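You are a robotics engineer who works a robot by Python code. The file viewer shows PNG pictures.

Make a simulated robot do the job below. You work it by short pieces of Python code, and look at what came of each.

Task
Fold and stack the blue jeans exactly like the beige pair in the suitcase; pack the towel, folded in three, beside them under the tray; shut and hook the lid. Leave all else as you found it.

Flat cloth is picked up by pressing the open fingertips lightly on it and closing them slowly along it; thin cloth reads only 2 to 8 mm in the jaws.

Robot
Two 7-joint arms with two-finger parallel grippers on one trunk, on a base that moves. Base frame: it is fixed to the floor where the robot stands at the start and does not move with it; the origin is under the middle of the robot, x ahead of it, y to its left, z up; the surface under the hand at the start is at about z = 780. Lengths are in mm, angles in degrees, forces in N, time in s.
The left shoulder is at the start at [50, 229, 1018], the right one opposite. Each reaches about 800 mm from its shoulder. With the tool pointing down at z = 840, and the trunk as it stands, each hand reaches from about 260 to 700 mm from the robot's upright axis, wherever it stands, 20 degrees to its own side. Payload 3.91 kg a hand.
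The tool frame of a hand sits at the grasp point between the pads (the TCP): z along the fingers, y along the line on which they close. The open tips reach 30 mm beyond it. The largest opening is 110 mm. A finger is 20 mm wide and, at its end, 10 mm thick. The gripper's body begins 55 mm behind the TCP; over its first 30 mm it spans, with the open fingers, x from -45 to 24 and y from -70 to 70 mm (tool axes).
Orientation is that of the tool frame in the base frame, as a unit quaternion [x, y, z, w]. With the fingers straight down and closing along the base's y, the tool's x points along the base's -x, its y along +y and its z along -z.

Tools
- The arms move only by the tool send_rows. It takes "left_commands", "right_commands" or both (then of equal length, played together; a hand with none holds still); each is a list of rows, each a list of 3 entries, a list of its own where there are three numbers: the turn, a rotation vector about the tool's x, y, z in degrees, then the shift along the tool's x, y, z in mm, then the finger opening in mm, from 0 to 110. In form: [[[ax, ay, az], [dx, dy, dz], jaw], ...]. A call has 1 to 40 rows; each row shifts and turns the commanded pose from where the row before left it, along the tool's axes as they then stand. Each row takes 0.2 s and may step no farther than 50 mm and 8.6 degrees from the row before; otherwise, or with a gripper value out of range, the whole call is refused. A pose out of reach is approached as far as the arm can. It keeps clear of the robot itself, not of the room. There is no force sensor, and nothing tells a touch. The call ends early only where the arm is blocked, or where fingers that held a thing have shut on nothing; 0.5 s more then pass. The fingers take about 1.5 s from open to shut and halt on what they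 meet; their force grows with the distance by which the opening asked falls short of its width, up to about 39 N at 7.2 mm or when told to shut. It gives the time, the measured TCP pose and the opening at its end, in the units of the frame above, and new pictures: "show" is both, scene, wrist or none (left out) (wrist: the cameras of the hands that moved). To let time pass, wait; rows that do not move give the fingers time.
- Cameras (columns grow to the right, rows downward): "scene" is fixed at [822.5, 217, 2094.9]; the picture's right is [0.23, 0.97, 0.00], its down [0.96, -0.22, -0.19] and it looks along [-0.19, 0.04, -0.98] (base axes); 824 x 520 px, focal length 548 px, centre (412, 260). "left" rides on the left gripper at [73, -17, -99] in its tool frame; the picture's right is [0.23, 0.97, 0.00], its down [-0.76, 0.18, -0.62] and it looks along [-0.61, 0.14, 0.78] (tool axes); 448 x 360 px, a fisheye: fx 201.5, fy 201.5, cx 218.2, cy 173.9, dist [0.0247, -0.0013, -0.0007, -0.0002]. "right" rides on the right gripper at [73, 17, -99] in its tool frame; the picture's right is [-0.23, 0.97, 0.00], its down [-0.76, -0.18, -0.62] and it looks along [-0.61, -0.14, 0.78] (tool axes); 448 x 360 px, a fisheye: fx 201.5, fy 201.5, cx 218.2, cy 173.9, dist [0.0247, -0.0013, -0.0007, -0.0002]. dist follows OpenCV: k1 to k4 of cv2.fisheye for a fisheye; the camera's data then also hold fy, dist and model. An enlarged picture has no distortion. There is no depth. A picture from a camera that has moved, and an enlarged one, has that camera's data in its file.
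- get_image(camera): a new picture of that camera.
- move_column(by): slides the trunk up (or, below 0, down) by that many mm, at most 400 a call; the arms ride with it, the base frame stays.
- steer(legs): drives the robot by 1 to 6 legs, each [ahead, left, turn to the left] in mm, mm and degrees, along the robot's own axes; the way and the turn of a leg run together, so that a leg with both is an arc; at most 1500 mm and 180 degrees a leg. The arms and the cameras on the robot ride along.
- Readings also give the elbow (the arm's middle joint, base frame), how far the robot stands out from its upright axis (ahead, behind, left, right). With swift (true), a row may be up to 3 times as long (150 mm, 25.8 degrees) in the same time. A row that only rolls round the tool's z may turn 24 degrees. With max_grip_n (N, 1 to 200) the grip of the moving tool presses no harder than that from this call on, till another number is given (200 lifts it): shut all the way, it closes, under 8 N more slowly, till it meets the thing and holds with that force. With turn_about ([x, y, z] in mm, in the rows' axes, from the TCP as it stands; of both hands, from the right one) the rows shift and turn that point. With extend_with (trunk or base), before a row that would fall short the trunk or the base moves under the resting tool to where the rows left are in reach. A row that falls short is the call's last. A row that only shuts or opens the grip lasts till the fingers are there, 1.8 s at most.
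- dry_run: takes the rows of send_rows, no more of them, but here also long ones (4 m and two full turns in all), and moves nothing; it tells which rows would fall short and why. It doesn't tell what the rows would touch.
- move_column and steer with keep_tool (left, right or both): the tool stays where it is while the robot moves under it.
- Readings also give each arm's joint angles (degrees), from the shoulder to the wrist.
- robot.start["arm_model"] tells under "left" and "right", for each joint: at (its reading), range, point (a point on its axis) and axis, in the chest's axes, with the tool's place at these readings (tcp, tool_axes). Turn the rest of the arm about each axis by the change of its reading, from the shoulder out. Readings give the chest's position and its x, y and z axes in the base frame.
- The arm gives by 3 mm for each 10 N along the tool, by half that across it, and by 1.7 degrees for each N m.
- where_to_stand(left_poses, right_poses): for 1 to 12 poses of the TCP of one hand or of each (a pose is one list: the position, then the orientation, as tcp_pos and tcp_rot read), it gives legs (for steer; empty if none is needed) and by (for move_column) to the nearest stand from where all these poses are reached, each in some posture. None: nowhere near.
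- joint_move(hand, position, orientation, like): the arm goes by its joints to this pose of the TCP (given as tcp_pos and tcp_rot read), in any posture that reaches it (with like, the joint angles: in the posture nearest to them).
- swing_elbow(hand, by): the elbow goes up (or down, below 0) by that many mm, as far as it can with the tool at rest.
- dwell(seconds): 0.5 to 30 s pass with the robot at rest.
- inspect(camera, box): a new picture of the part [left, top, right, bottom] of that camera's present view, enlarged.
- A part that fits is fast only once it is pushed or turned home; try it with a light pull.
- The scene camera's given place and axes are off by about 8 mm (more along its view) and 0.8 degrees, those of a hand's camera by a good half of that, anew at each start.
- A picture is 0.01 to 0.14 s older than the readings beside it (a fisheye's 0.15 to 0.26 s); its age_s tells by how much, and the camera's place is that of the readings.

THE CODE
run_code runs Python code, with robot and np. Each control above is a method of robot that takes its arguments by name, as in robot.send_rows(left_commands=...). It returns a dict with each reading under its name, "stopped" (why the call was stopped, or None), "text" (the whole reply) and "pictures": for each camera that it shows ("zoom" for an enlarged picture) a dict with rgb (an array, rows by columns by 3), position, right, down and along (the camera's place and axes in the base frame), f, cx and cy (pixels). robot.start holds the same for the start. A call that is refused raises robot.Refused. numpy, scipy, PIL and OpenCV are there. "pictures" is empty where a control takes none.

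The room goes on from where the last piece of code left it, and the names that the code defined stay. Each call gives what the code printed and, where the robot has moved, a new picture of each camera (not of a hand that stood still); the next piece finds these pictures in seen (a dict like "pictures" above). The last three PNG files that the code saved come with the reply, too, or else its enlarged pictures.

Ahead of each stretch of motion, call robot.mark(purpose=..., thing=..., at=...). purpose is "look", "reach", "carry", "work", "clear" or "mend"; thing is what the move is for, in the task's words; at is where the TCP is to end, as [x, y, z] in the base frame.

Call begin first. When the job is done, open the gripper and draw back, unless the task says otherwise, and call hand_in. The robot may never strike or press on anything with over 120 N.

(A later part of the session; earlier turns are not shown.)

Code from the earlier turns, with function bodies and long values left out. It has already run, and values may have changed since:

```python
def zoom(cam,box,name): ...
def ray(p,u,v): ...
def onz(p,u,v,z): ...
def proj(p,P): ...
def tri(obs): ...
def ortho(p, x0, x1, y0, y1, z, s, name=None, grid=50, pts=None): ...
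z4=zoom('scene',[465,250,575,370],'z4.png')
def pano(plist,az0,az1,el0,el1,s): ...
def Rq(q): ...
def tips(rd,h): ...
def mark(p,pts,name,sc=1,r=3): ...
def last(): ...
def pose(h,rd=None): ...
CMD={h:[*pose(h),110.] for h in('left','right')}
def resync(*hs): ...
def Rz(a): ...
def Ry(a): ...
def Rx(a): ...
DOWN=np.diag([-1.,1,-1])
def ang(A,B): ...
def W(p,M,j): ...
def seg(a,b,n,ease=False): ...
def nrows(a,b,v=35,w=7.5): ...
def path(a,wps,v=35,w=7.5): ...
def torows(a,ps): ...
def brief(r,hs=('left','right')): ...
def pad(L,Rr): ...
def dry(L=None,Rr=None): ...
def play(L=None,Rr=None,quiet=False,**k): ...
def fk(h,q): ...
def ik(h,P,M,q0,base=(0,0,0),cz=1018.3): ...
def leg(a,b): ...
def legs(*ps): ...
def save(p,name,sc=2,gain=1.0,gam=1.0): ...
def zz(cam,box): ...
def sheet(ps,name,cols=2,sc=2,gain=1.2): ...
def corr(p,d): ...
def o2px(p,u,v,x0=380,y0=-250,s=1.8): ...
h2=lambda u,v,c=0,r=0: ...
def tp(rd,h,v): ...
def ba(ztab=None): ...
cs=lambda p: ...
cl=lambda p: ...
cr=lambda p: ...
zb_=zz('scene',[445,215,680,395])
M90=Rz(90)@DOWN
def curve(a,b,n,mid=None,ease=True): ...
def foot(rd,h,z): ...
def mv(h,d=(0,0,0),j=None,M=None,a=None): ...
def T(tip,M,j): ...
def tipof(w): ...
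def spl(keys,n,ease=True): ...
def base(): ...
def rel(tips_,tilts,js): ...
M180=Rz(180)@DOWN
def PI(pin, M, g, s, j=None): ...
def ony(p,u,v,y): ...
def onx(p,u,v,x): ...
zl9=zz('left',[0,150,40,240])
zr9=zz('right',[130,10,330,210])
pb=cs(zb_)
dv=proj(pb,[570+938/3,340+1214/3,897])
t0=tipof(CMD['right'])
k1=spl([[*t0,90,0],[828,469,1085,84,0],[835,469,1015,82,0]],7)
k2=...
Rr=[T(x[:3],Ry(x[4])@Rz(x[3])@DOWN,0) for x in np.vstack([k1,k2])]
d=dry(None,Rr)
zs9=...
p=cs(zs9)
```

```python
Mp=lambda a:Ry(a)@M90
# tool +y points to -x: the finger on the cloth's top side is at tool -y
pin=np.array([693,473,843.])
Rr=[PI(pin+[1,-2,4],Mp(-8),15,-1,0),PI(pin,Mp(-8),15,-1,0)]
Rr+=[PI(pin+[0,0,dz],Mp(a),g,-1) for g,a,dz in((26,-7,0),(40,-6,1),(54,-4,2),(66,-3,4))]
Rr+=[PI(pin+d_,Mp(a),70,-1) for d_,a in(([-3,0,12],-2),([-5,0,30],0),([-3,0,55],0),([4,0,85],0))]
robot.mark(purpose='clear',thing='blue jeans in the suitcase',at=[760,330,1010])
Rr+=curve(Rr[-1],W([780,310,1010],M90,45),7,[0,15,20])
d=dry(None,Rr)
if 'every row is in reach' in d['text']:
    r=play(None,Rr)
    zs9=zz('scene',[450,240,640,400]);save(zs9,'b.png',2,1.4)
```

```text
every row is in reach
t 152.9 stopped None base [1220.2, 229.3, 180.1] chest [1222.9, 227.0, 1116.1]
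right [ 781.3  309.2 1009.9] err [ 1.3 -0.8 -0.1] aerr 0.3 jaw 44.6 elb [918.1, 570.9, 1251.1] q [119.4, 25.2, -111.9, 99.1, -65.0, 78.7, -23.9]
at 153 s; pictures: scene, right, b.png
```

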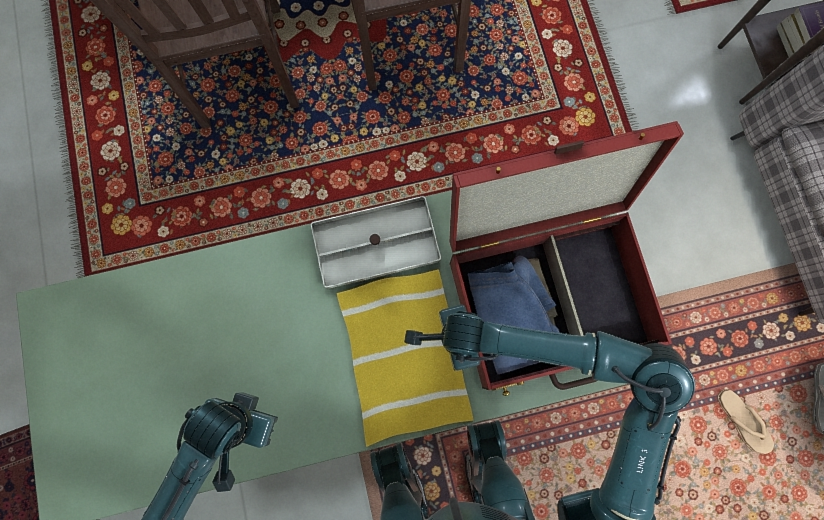

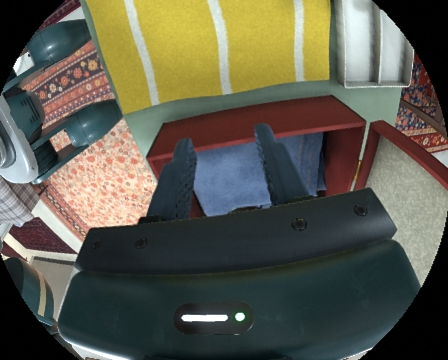

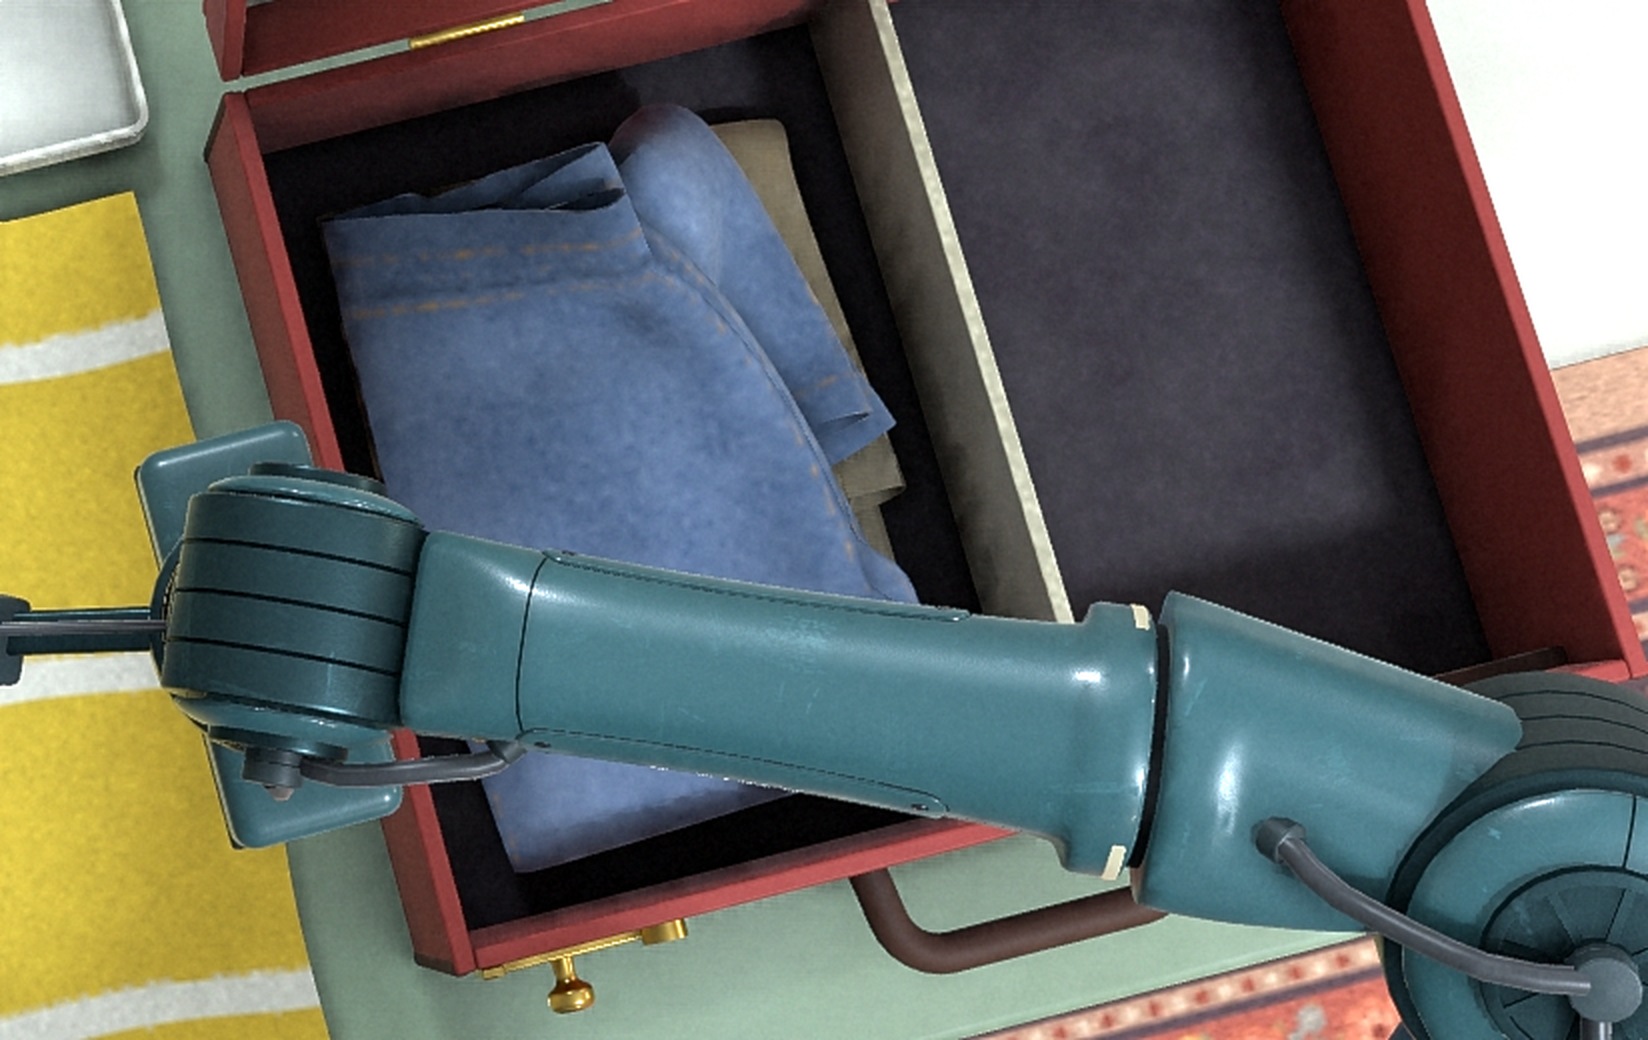

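```python
za=zz('scene',[490,245,570,310]);save(za,'a.png',2,1.7)
zb=zz('right',[265,125,345,205]);save(zb,'b.png',2,1.7)
p=cs(zs9);p['rgb']=np.clip(p['rgb']*1.6,0,255).astype(np.uint8)
ortho(p,590,910,350,620,840,3.5,'c.png',grid=20,pts=[[632,388,0],[635,512,0],[862,563,0],[858,409,0],[778,570,0],[799,388,0],[638,565,0]])
```

```text
at 153 s; pictures: a.png, b.png, c.png
```

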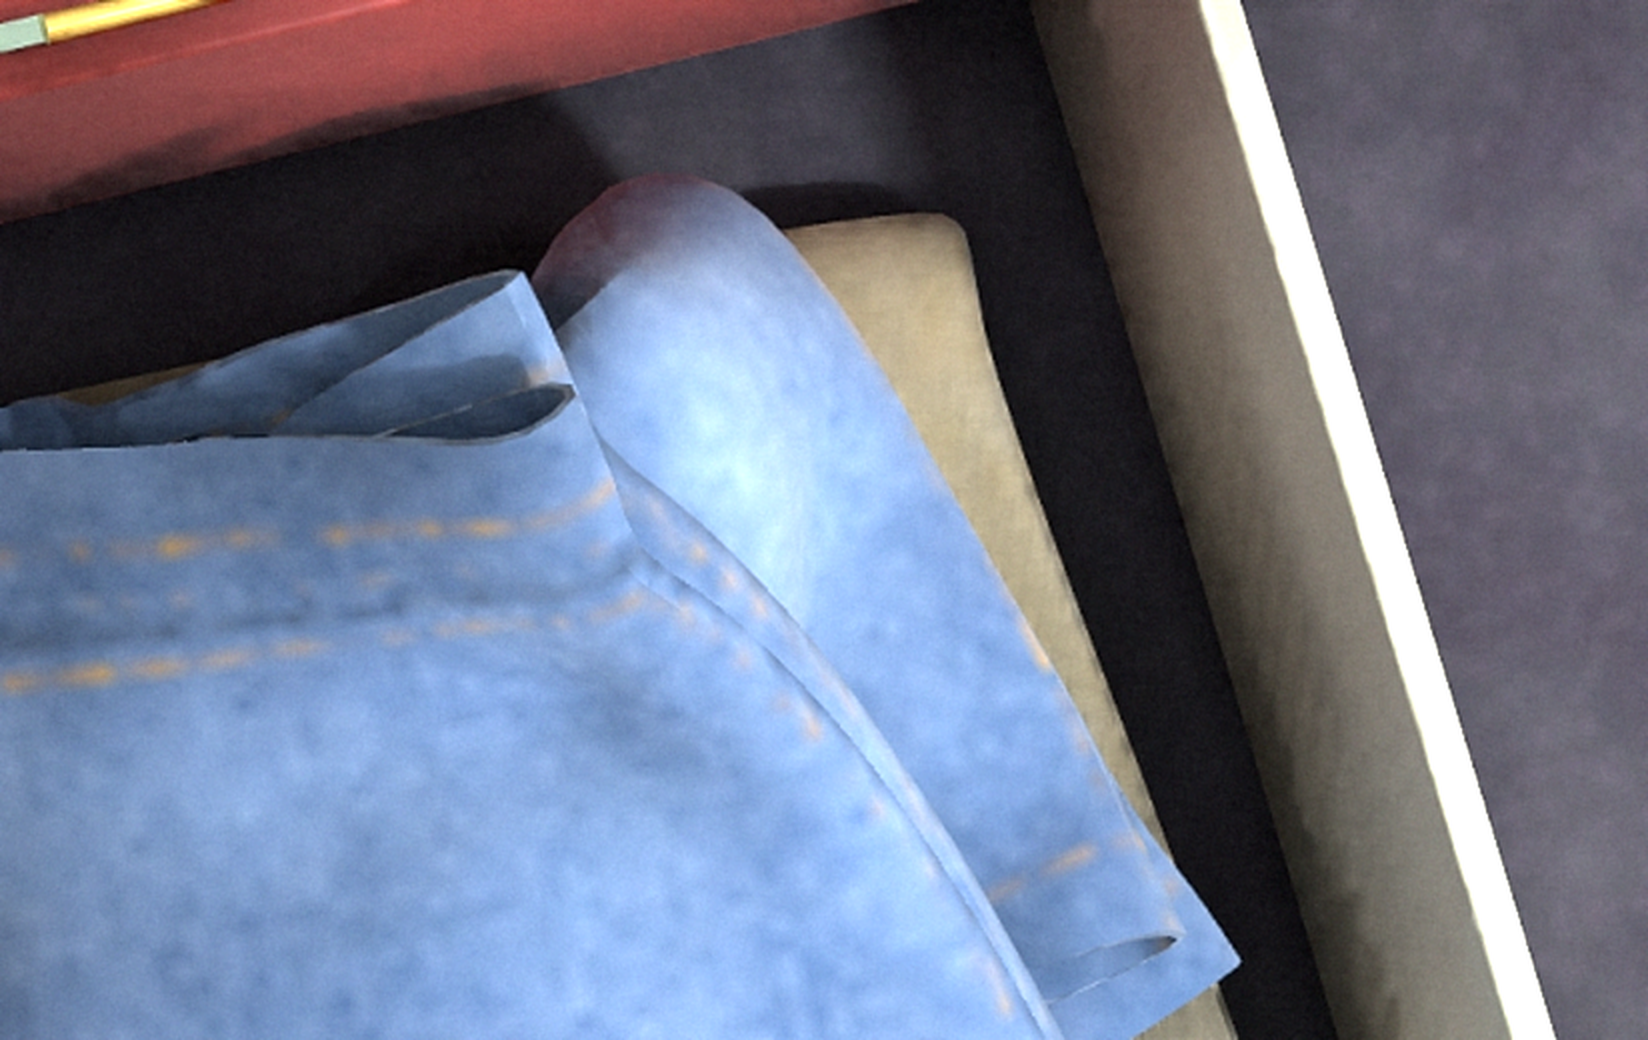

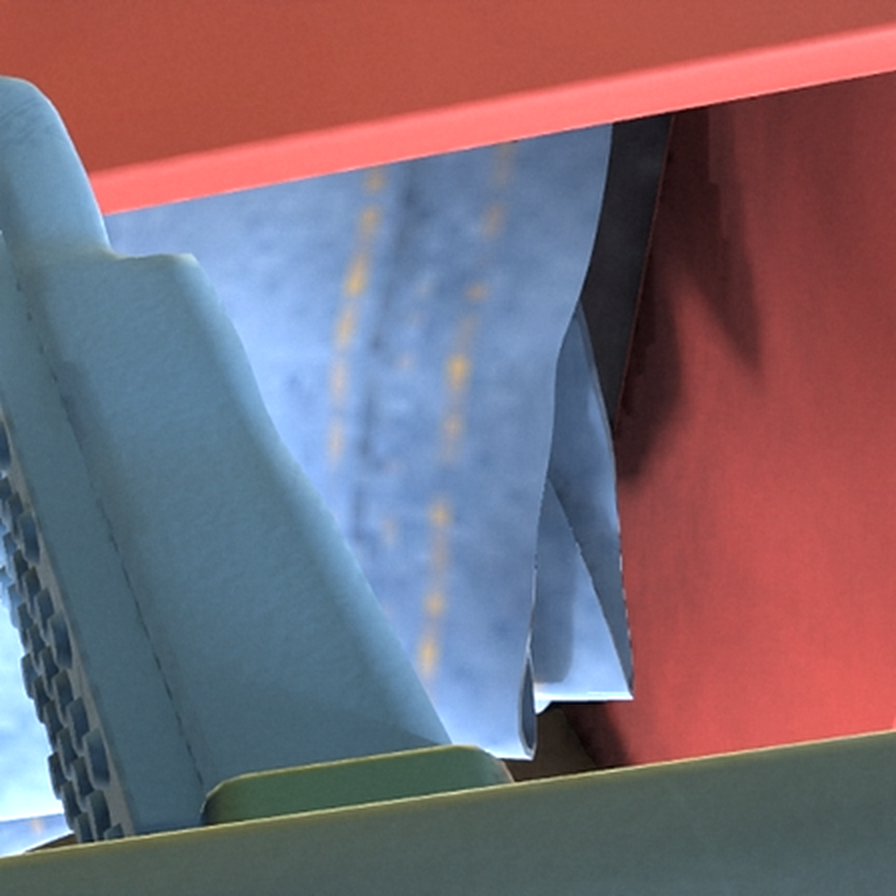

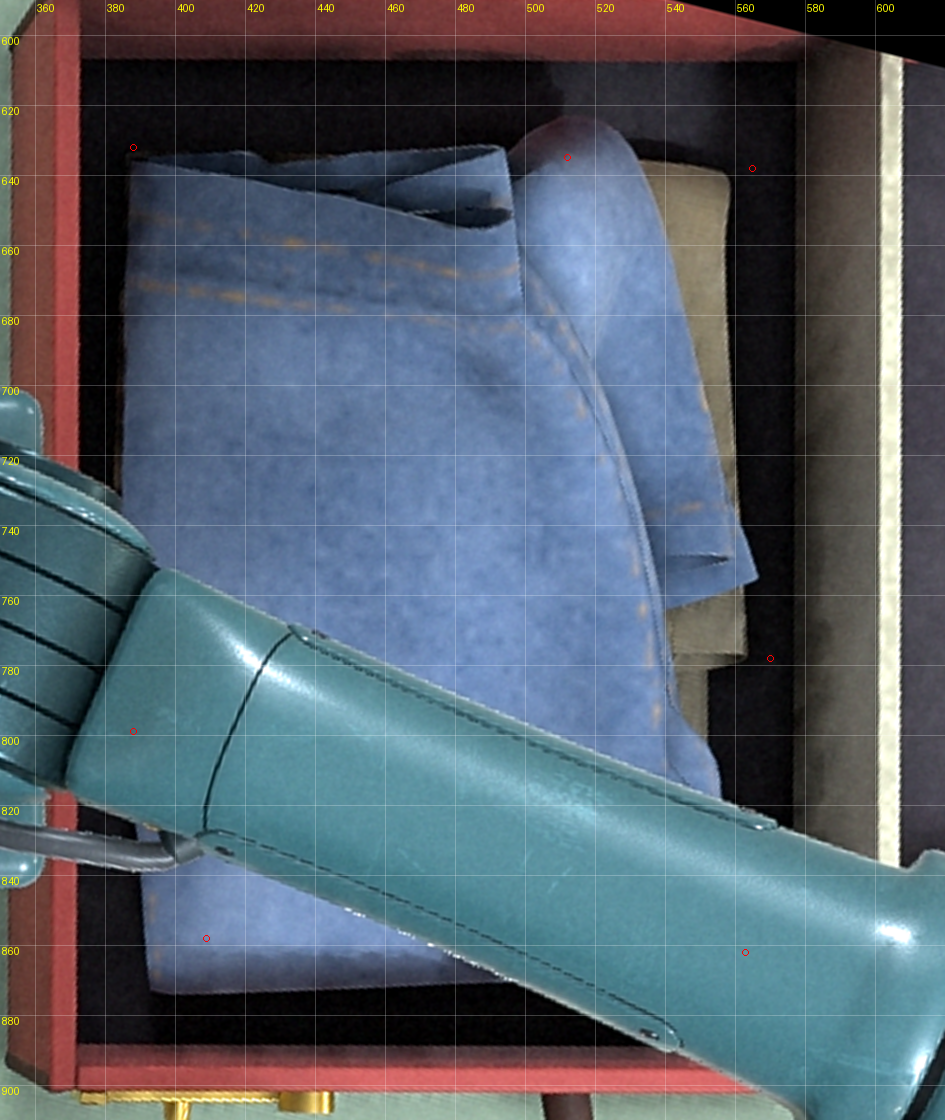

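```python
robot.mark(purpose='mend',thing='blue jeans: smooth the corner of the hem fold',at=[648,560,865])
Rr=curve(CMD['right'],T([650,535,890],M90,0),9,[0,0,30])
d=dry(None,Rr)
if 'every row is in reach' in d['text']:
    r=play(None,Rr)
    zb=zz('right',[150,50,310,210]);save(zb,'b.png',2.5,1.7)
```

```text
every row is in reach
t 155.2 stopped None base [1220.2, 229.3, 180.1] chest [1222.9, 226.9, 1117.0]
right [651.  534.7 920.3] err [ 1.  -0.3  0.3] aerr 0.2 jaw 0.0 elb [927.0, 636.1, 1173.9] q [105.1, 38.7, -119.4, 68.1, -71.4, 76.6, -66.1]
at 155 s; pictures: scene, right, b.png
```

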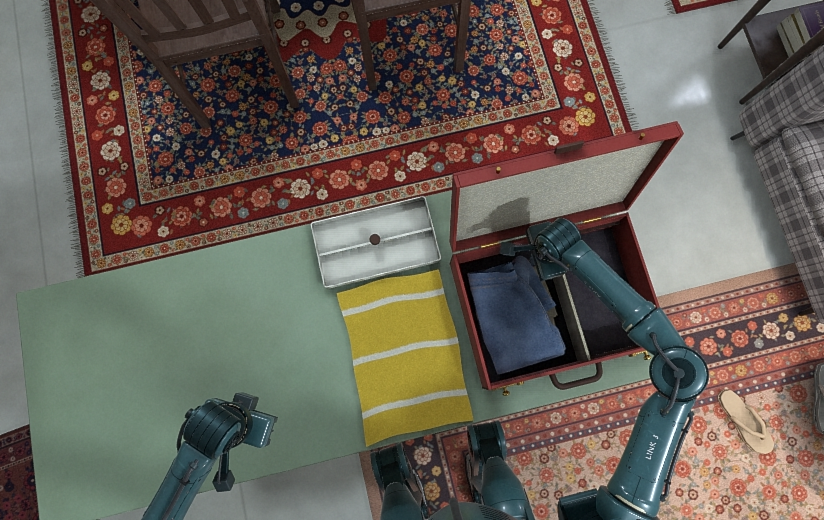

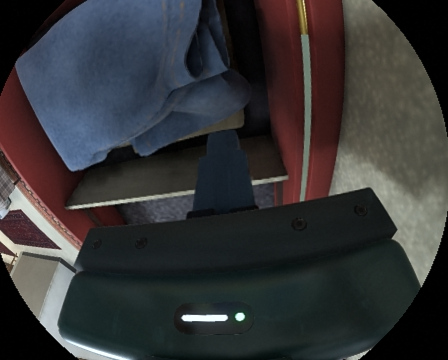

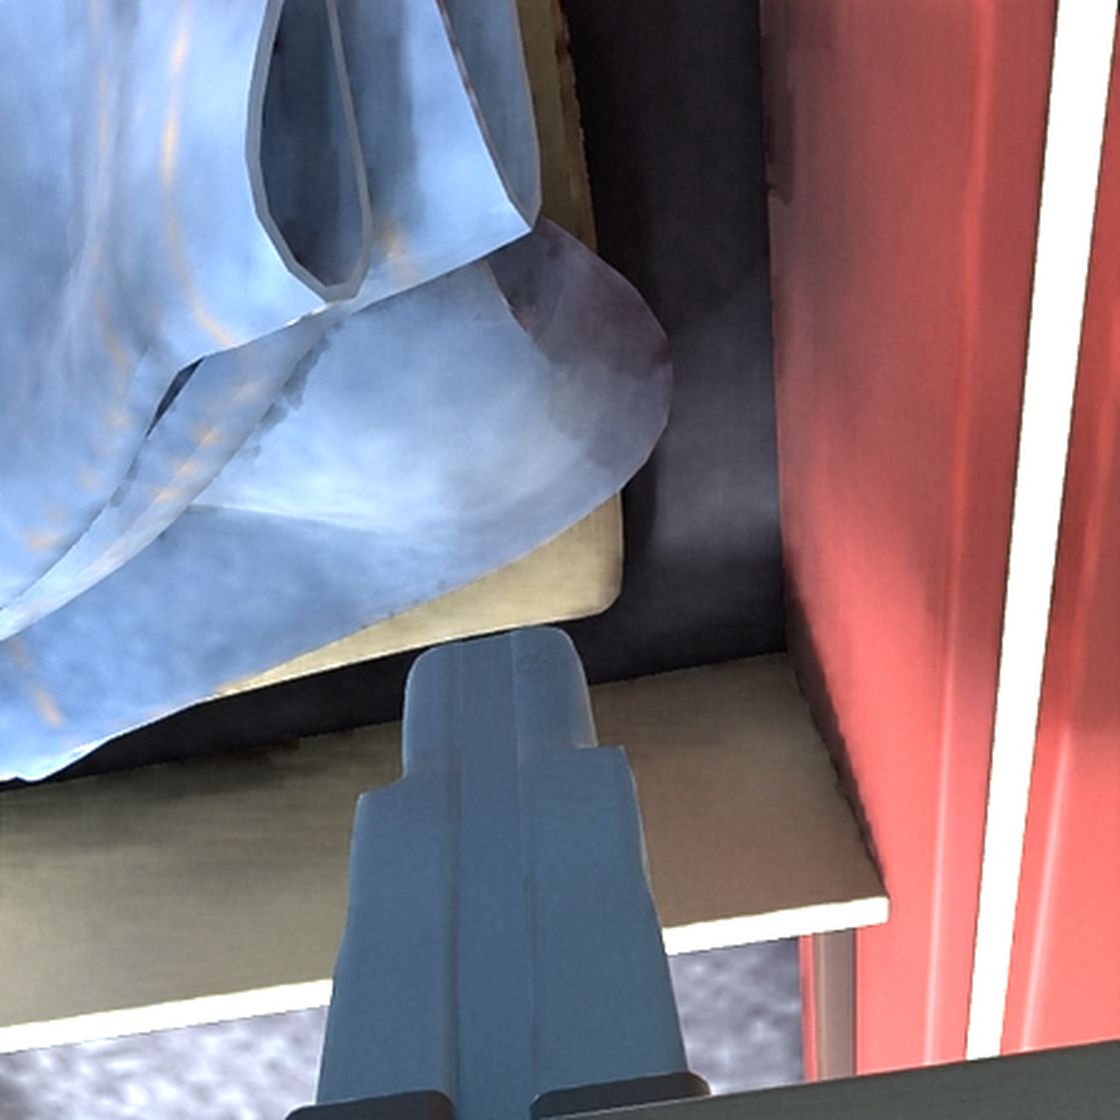

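```python
for n,a,b in(('wb low',(532,230),(522,272)),('wb up',(345,297),(572,388)),('wing tip',(672,400),(665,173)),('crease',(200,507),(790,610)),('beige corner',(612,608),(958,222)),('hem',(30,778),(1240,960))):
    print(n,tri([(cs(za),b[0]/2,b[1]/2),(cr(zb),a[0]/2.5,a[1]/2.5)]))
zc=zz('right',[10,0,270,200]);save(zc,'c.png',2.5,1.6)
zd=zz('scene',[455,245,595,385]);p=cs(zd);p['rgb']=np.clip(p['rgb']*1.6,0,255).astype(np.uint8)
ortho(p,590,910,350,620,840,3.5,'a.png',grid=20,pts=[[632,388,0],[635,512,0],[862,563,0],[858,409,0],[778,570,0],[799,388,0],[638,565,0]])
```

```text
wb low (array([635.0427701 , 490.65649329, 855.1295621 ]), [0.1, 0.1])
wb up (array([656.5911664 , 487.76300716, 880.3763811 ]), [0.4, 0.4])
wing tip (array([618.47641259, 525.13480066, 818.74179554]), [2.4, 2.4])
crease (array([691.1411851 , 516.69548414, 847.91278638]), [0.5, 0.5])
beige corner (array([633.18675311, 570.98268101, 797.09909442]), [2.2, 2.2])
hem (array([754.27459085, 571.82913891, 820.94848482]), [0.1, 0.1])
at 155 s; pictures: c.png, a.png
```

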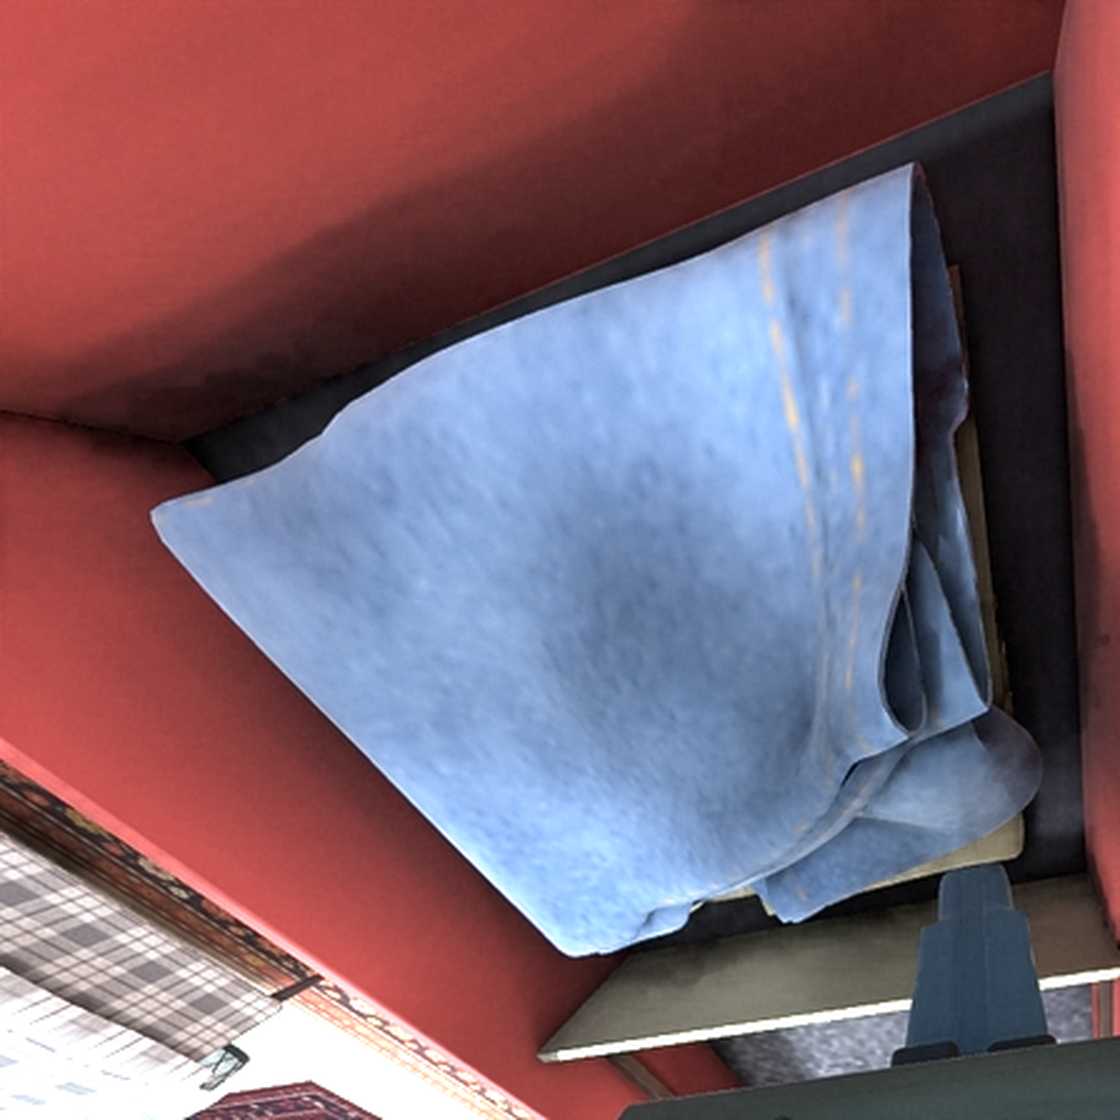

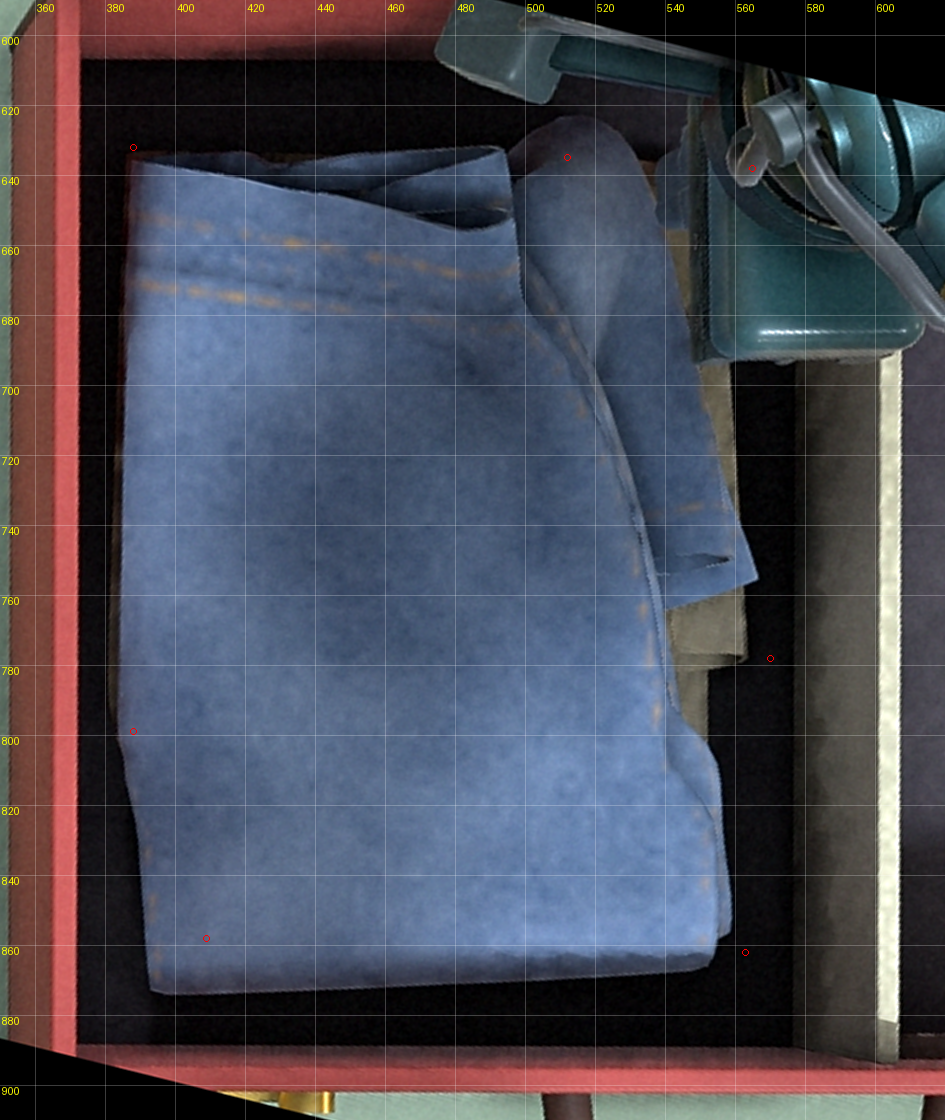

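```python
Rr=[T(t,M90,0) for t in ([650,528,872],[650,524,856],[650,525,845],[650,529,835],[651,536,827],[652,545,822],[653,554,820],[654,562,820],[655,569,820])]
r=play(None,Rr)
zb=zz('right',[110,20,310,210]);save(zb,'b.png',2.5,1.7)
za=zz('scene',[480,240,570,320]);save(za,'a.png',1.5,1.7)
```

```text
t 157.5 stopped None base [1220.2, 229.3, 180.1] chest [1222.8, 226.8, 1116.9]
right [655.2 569.3 850.7] err [0.2 0.3 0.7] aerr 0.3 jaw 0.0 elb [929.1, 647.1, 1138.1] q [97.3, 41.2, -119.9, 65.5, -74.1, 69.9, -70.1]
at 157 s; pictures: scene, right, b.png, a.png
```

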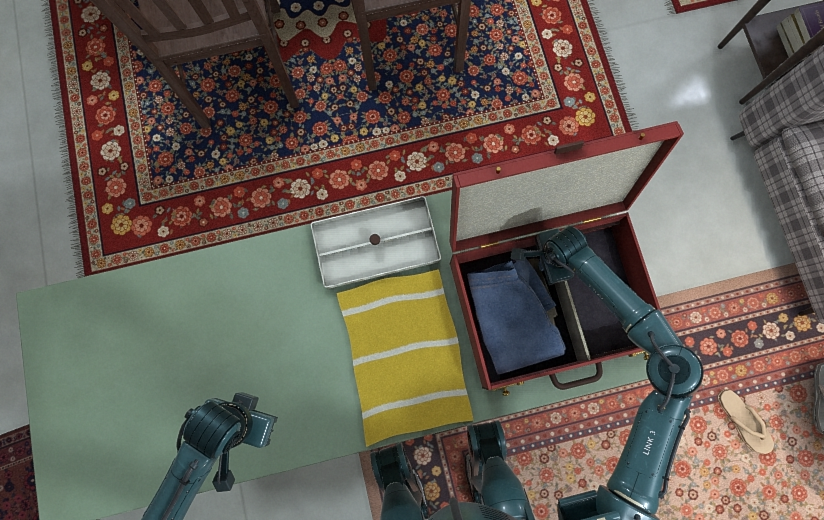

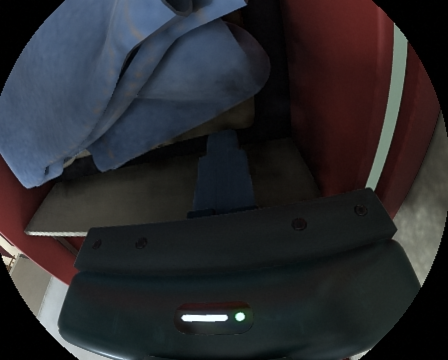

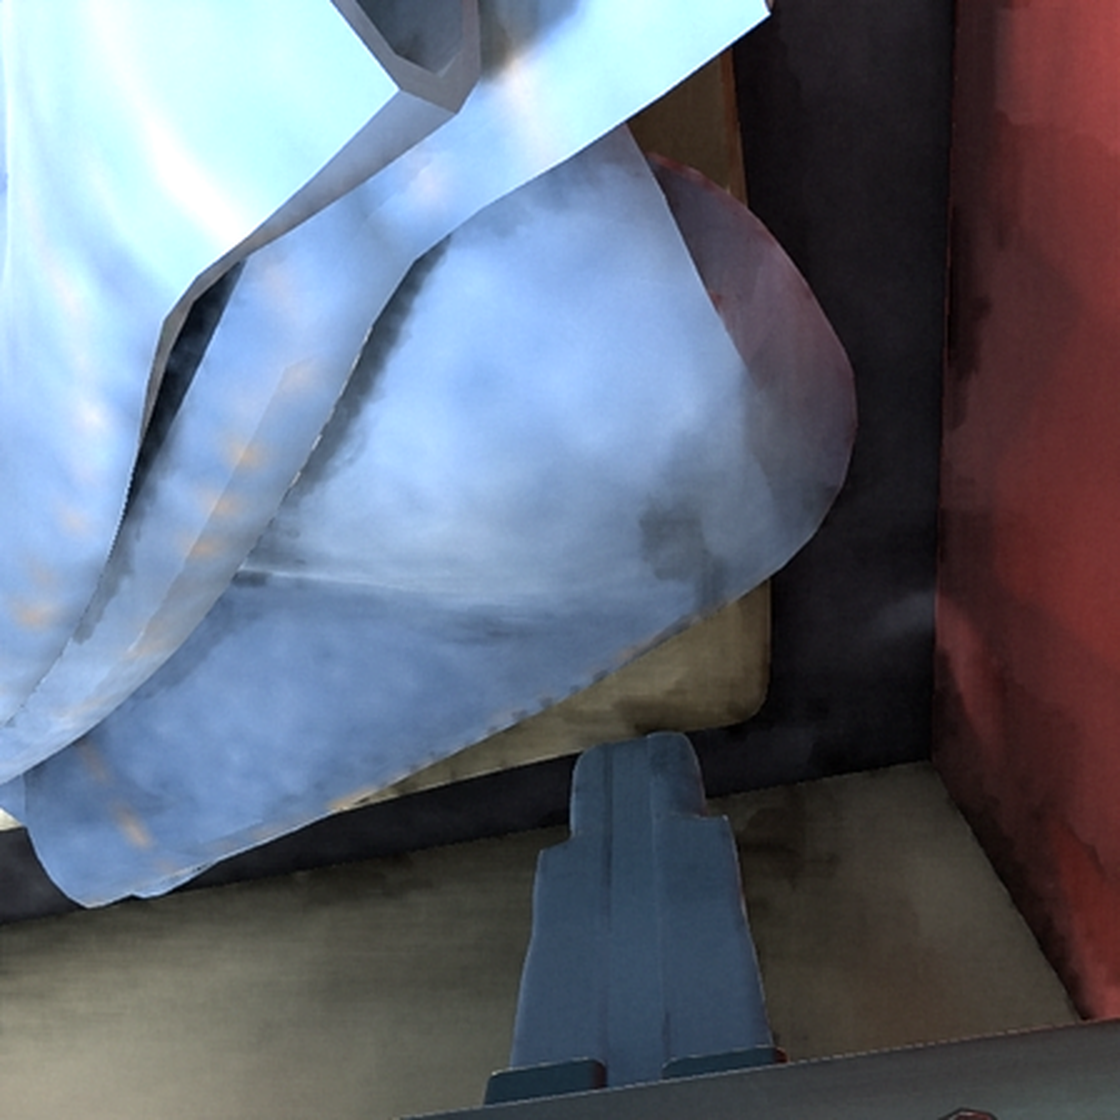

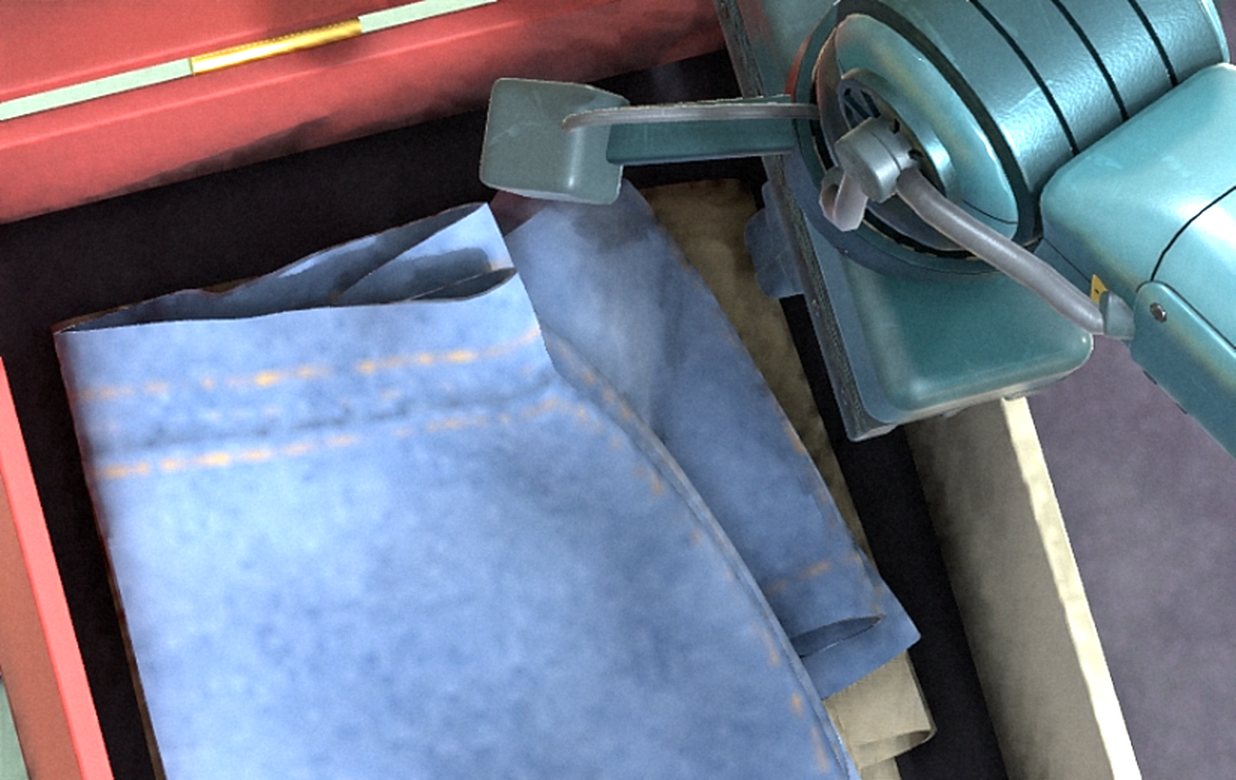

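```python
robot.mark(purpose='mend',thing='blue jeans: free the corner that is curled under',at=[700,548,850])
Mc=Rx(-12)@M180
Rr=[T([658,567,838],M90,8),T([664,563,858],Rz(95)@DOWN,16)]
Rr+=curve(Rr[-1],PI([700,530,862],Mc,38,1),14,[5,0,8])
d=dry(None,Rr+[PI([700,530,820],Mc,38,1),PI([700,530,820],Rx(-25)@M180,12,1),PI([700,530,875],Rx(-25)@M180,12,1)])
if 'every row is in reach' in d['text']:
    r=play(None,Rr)
    zb=zz('right',[130,30,320,220]);save(zb,'b.png',2.5,1.5)
    ortho(cr(zb),600,790,460,610,822,6,'a.png',grid=20,pts=[[700,530,0],[700,567,0]])
```

```text
every row is in reach
t 161.0 stopped None base [1220.2, 229.3, 180.1] chest [1222.9, 226.9, 1116.6]
right [701.2 555.  887.7] err [1.2 0.2 0.3] aerr 0.1 jaw 37.4 elb [977.2, 695.8, 1140.1] q [98.9, 53.9, -111.8, 79.8, -70.5, 72.1, -159.3]
at 161 s; pictures: scene, right, b.png, a.png
```

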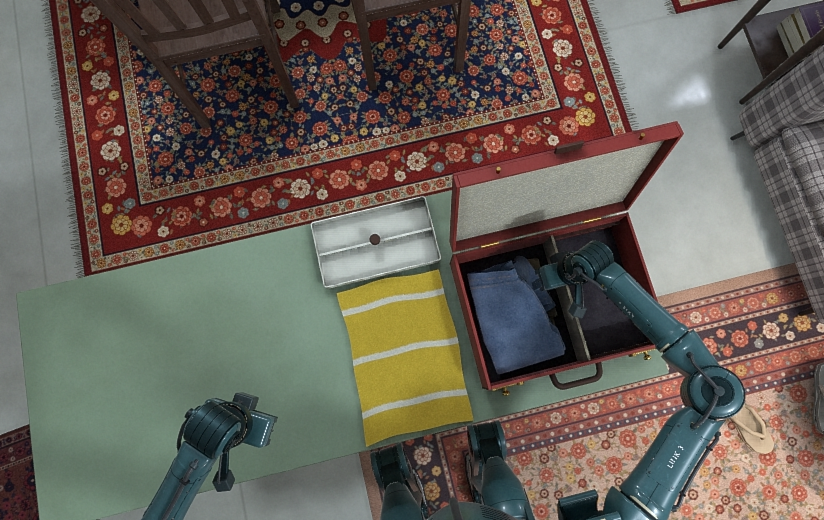

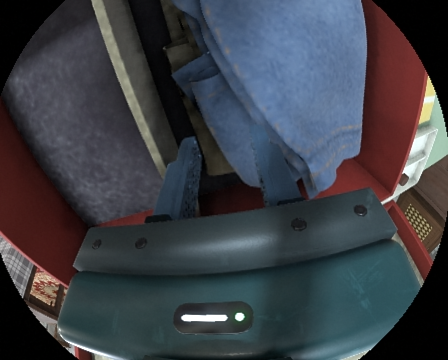

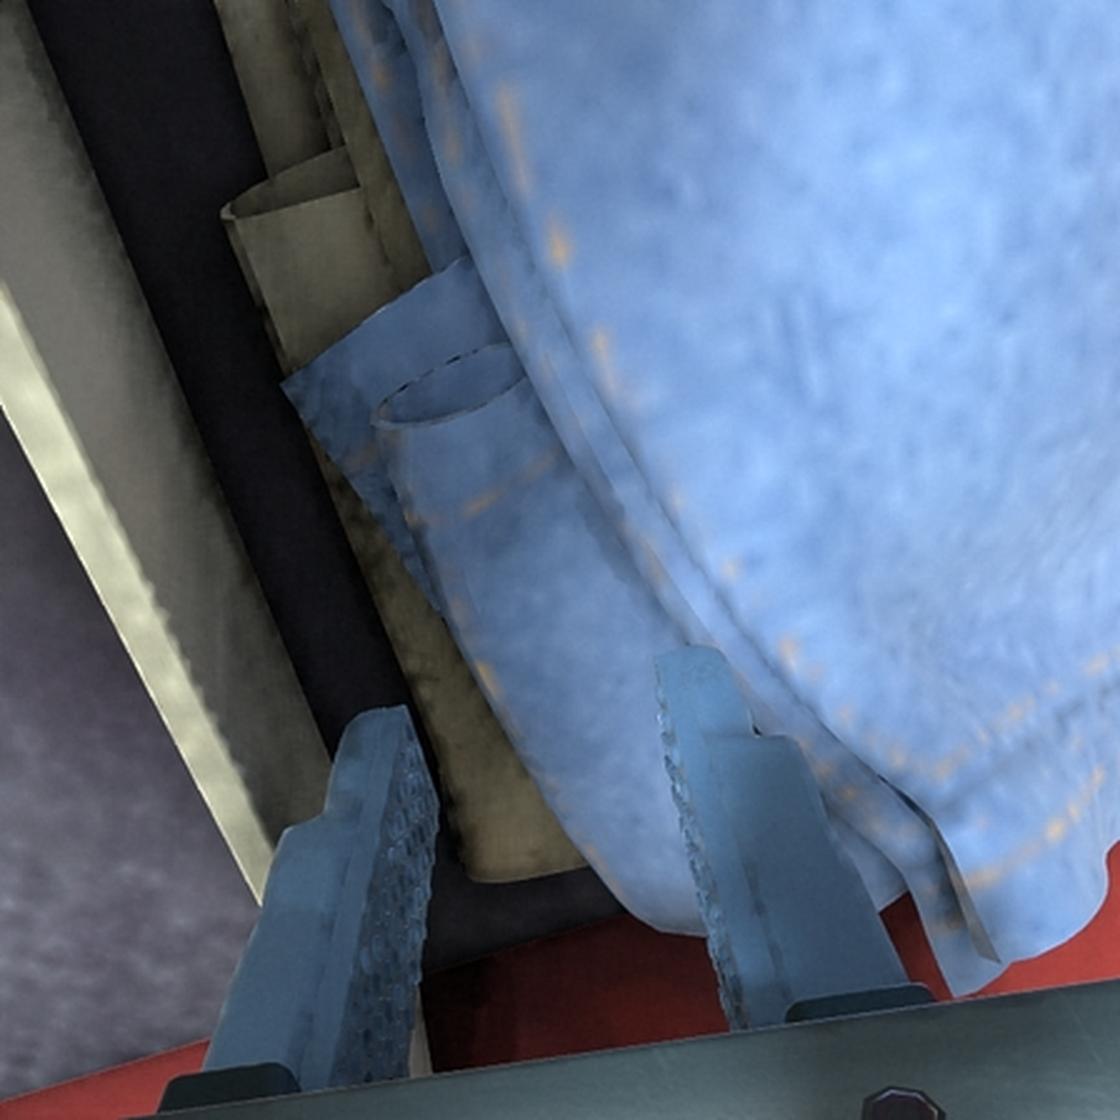

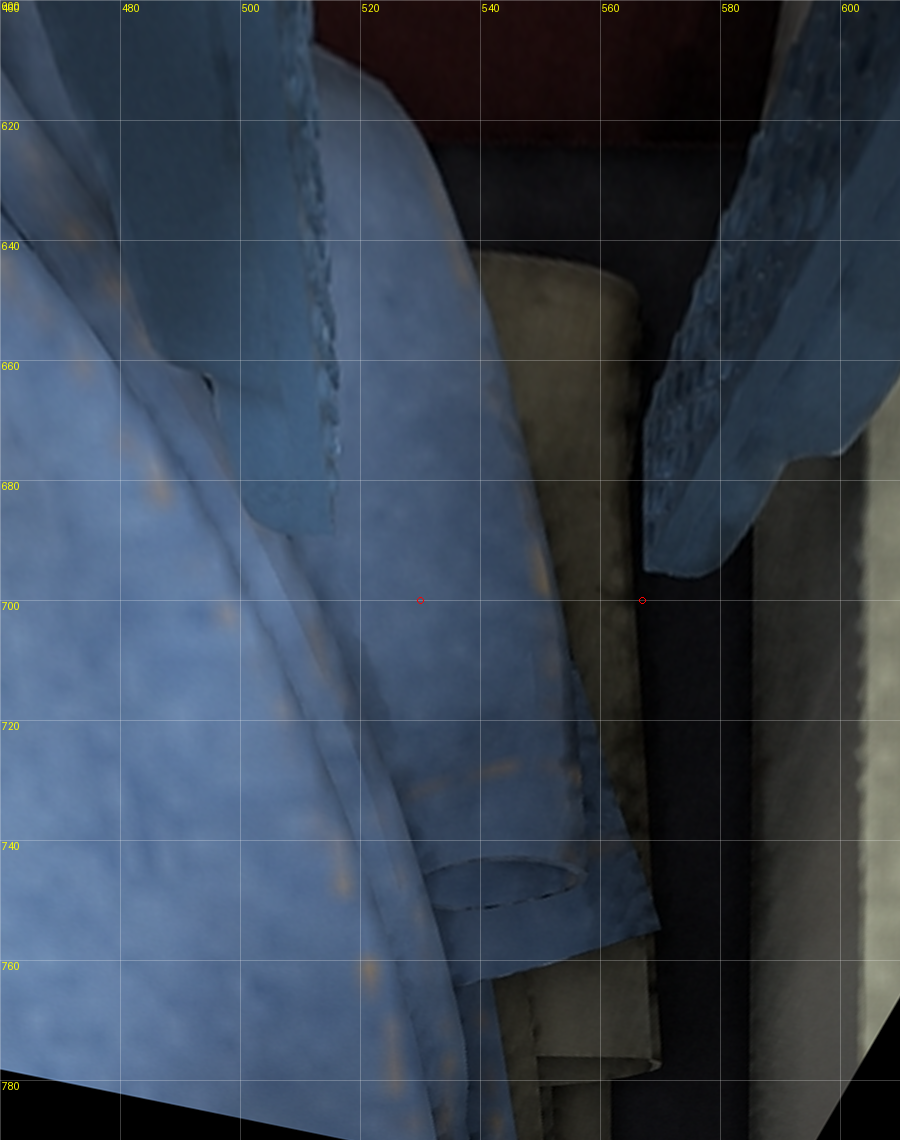

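```python
Rr=[PI([686,525,856],Mc,36,1),PI([674,521,846],Mc,36,1),PI([672,521,835],Mc,36,1),PI([672,521,827],Mc,36,1),PI([672,521,823],Mc,36,1)]
r=play(None,Rr)
zb=zz('right',[130,30,320,220]);save(zb,'b.png',2.5,1.5)
```

```text
t 162.3 stopped None base [1220.2, 229.3, 180.1] chest [1223.4, 226.7, 1116.7]
right [672.3 545.  851.7] err [0.3 0.2 3.1] aerr 0.2 jaw 37.4 elb [947.8, 669.8, 1121.2] q [92.8, 47.1, -110.6, 69.9, -69.5, 69.2, -162.7]
at 162 s; pictures: scene, right, b.png
```

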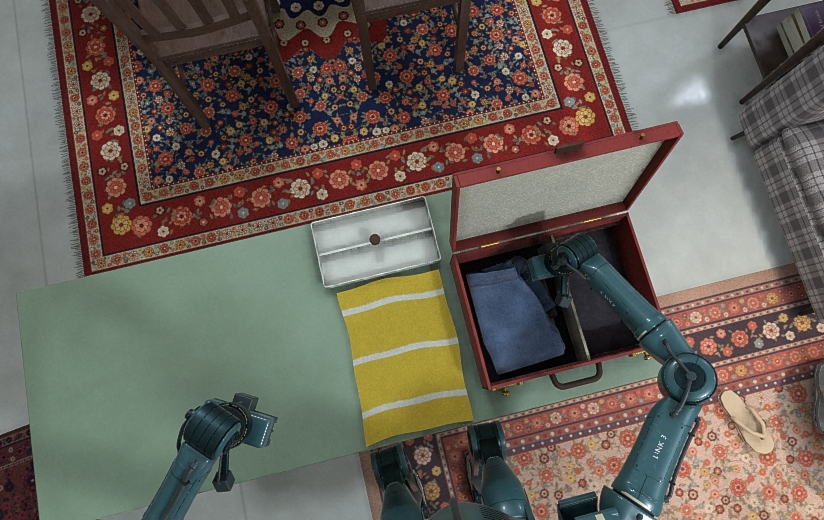

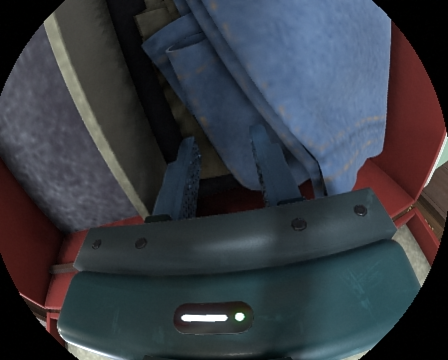

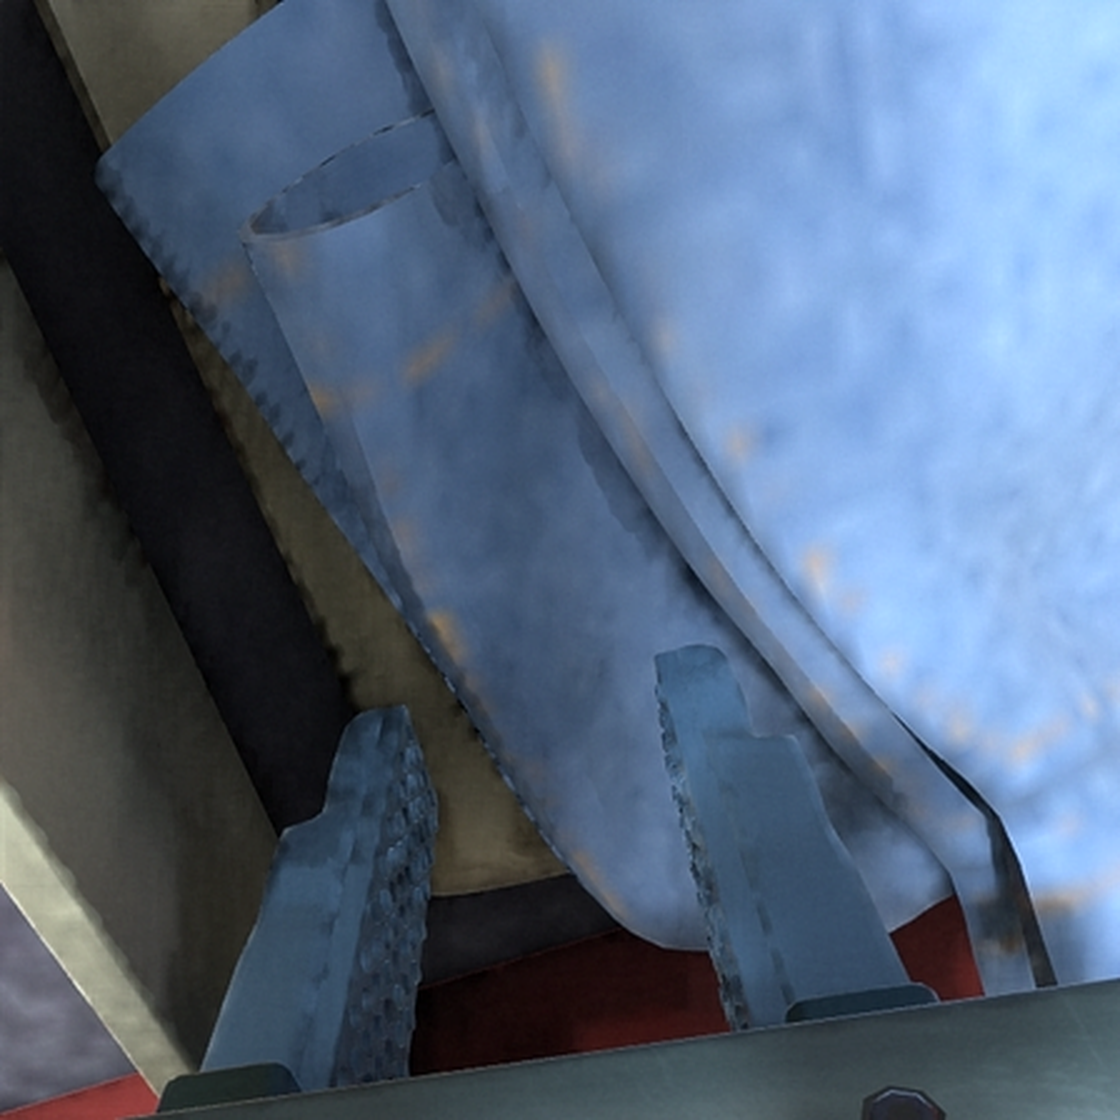

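```python
Mc2=Rx(-15)@M180
Rr=[PI([672,522,824.5],Rx(-13)@M180,29,1),PI([672,523,824.5],Rx(-14)@M180,22,1),PI([672,524,824.5],Mc2,16,1),PI([672,524,824.5],Mc2,11,1,8),PI([672,524,824.5],Mc2,10,1,0)]
r=play(None,Rr)
if r['right_gripper_width']>2:
    Rr=[PI(p_,Mc2,10,1,0) for p_ in([672,525,833],[672,527,845],[672,530,857],[672,532,866])]
    r=play(None,Rr)
zb=zz('right',[130,30,320,220]);save(zb,'b.png',2.5,1.5)
za=zz('scene',[480,240,570,320]);save(za,'a.png',1.5,1.7)
```

```text
t 168.3 stopped None base [1220.2, 229.3, 180.1] chest [1223.1, 226.7, 1116.7]
right [672.2 537.3 854. ] err [0.2 0.7 1.8] aerr 0.2 jaw 6.7 elb [949.0, 671.1, 1118.0] q [92.1, 47.4, -109.2, 69.7, -67.5, 69.1, -163.8]
t 169.6 stopped None base [1220.2, 229.3, 180.1] chest [1222.9, 226.8, 1116.6]
right [672.8 544.9 894.5] err [0.8 0.3 0.8] aerr 0.1 jaw 6.5 elb [956.0, 678.0, 1133.0] q [96.0, 49.1, -107.8, 70.9, -67.3, 74.0, -163.1]
at 170 s; pictures: scene, right, b.png, a.png
```

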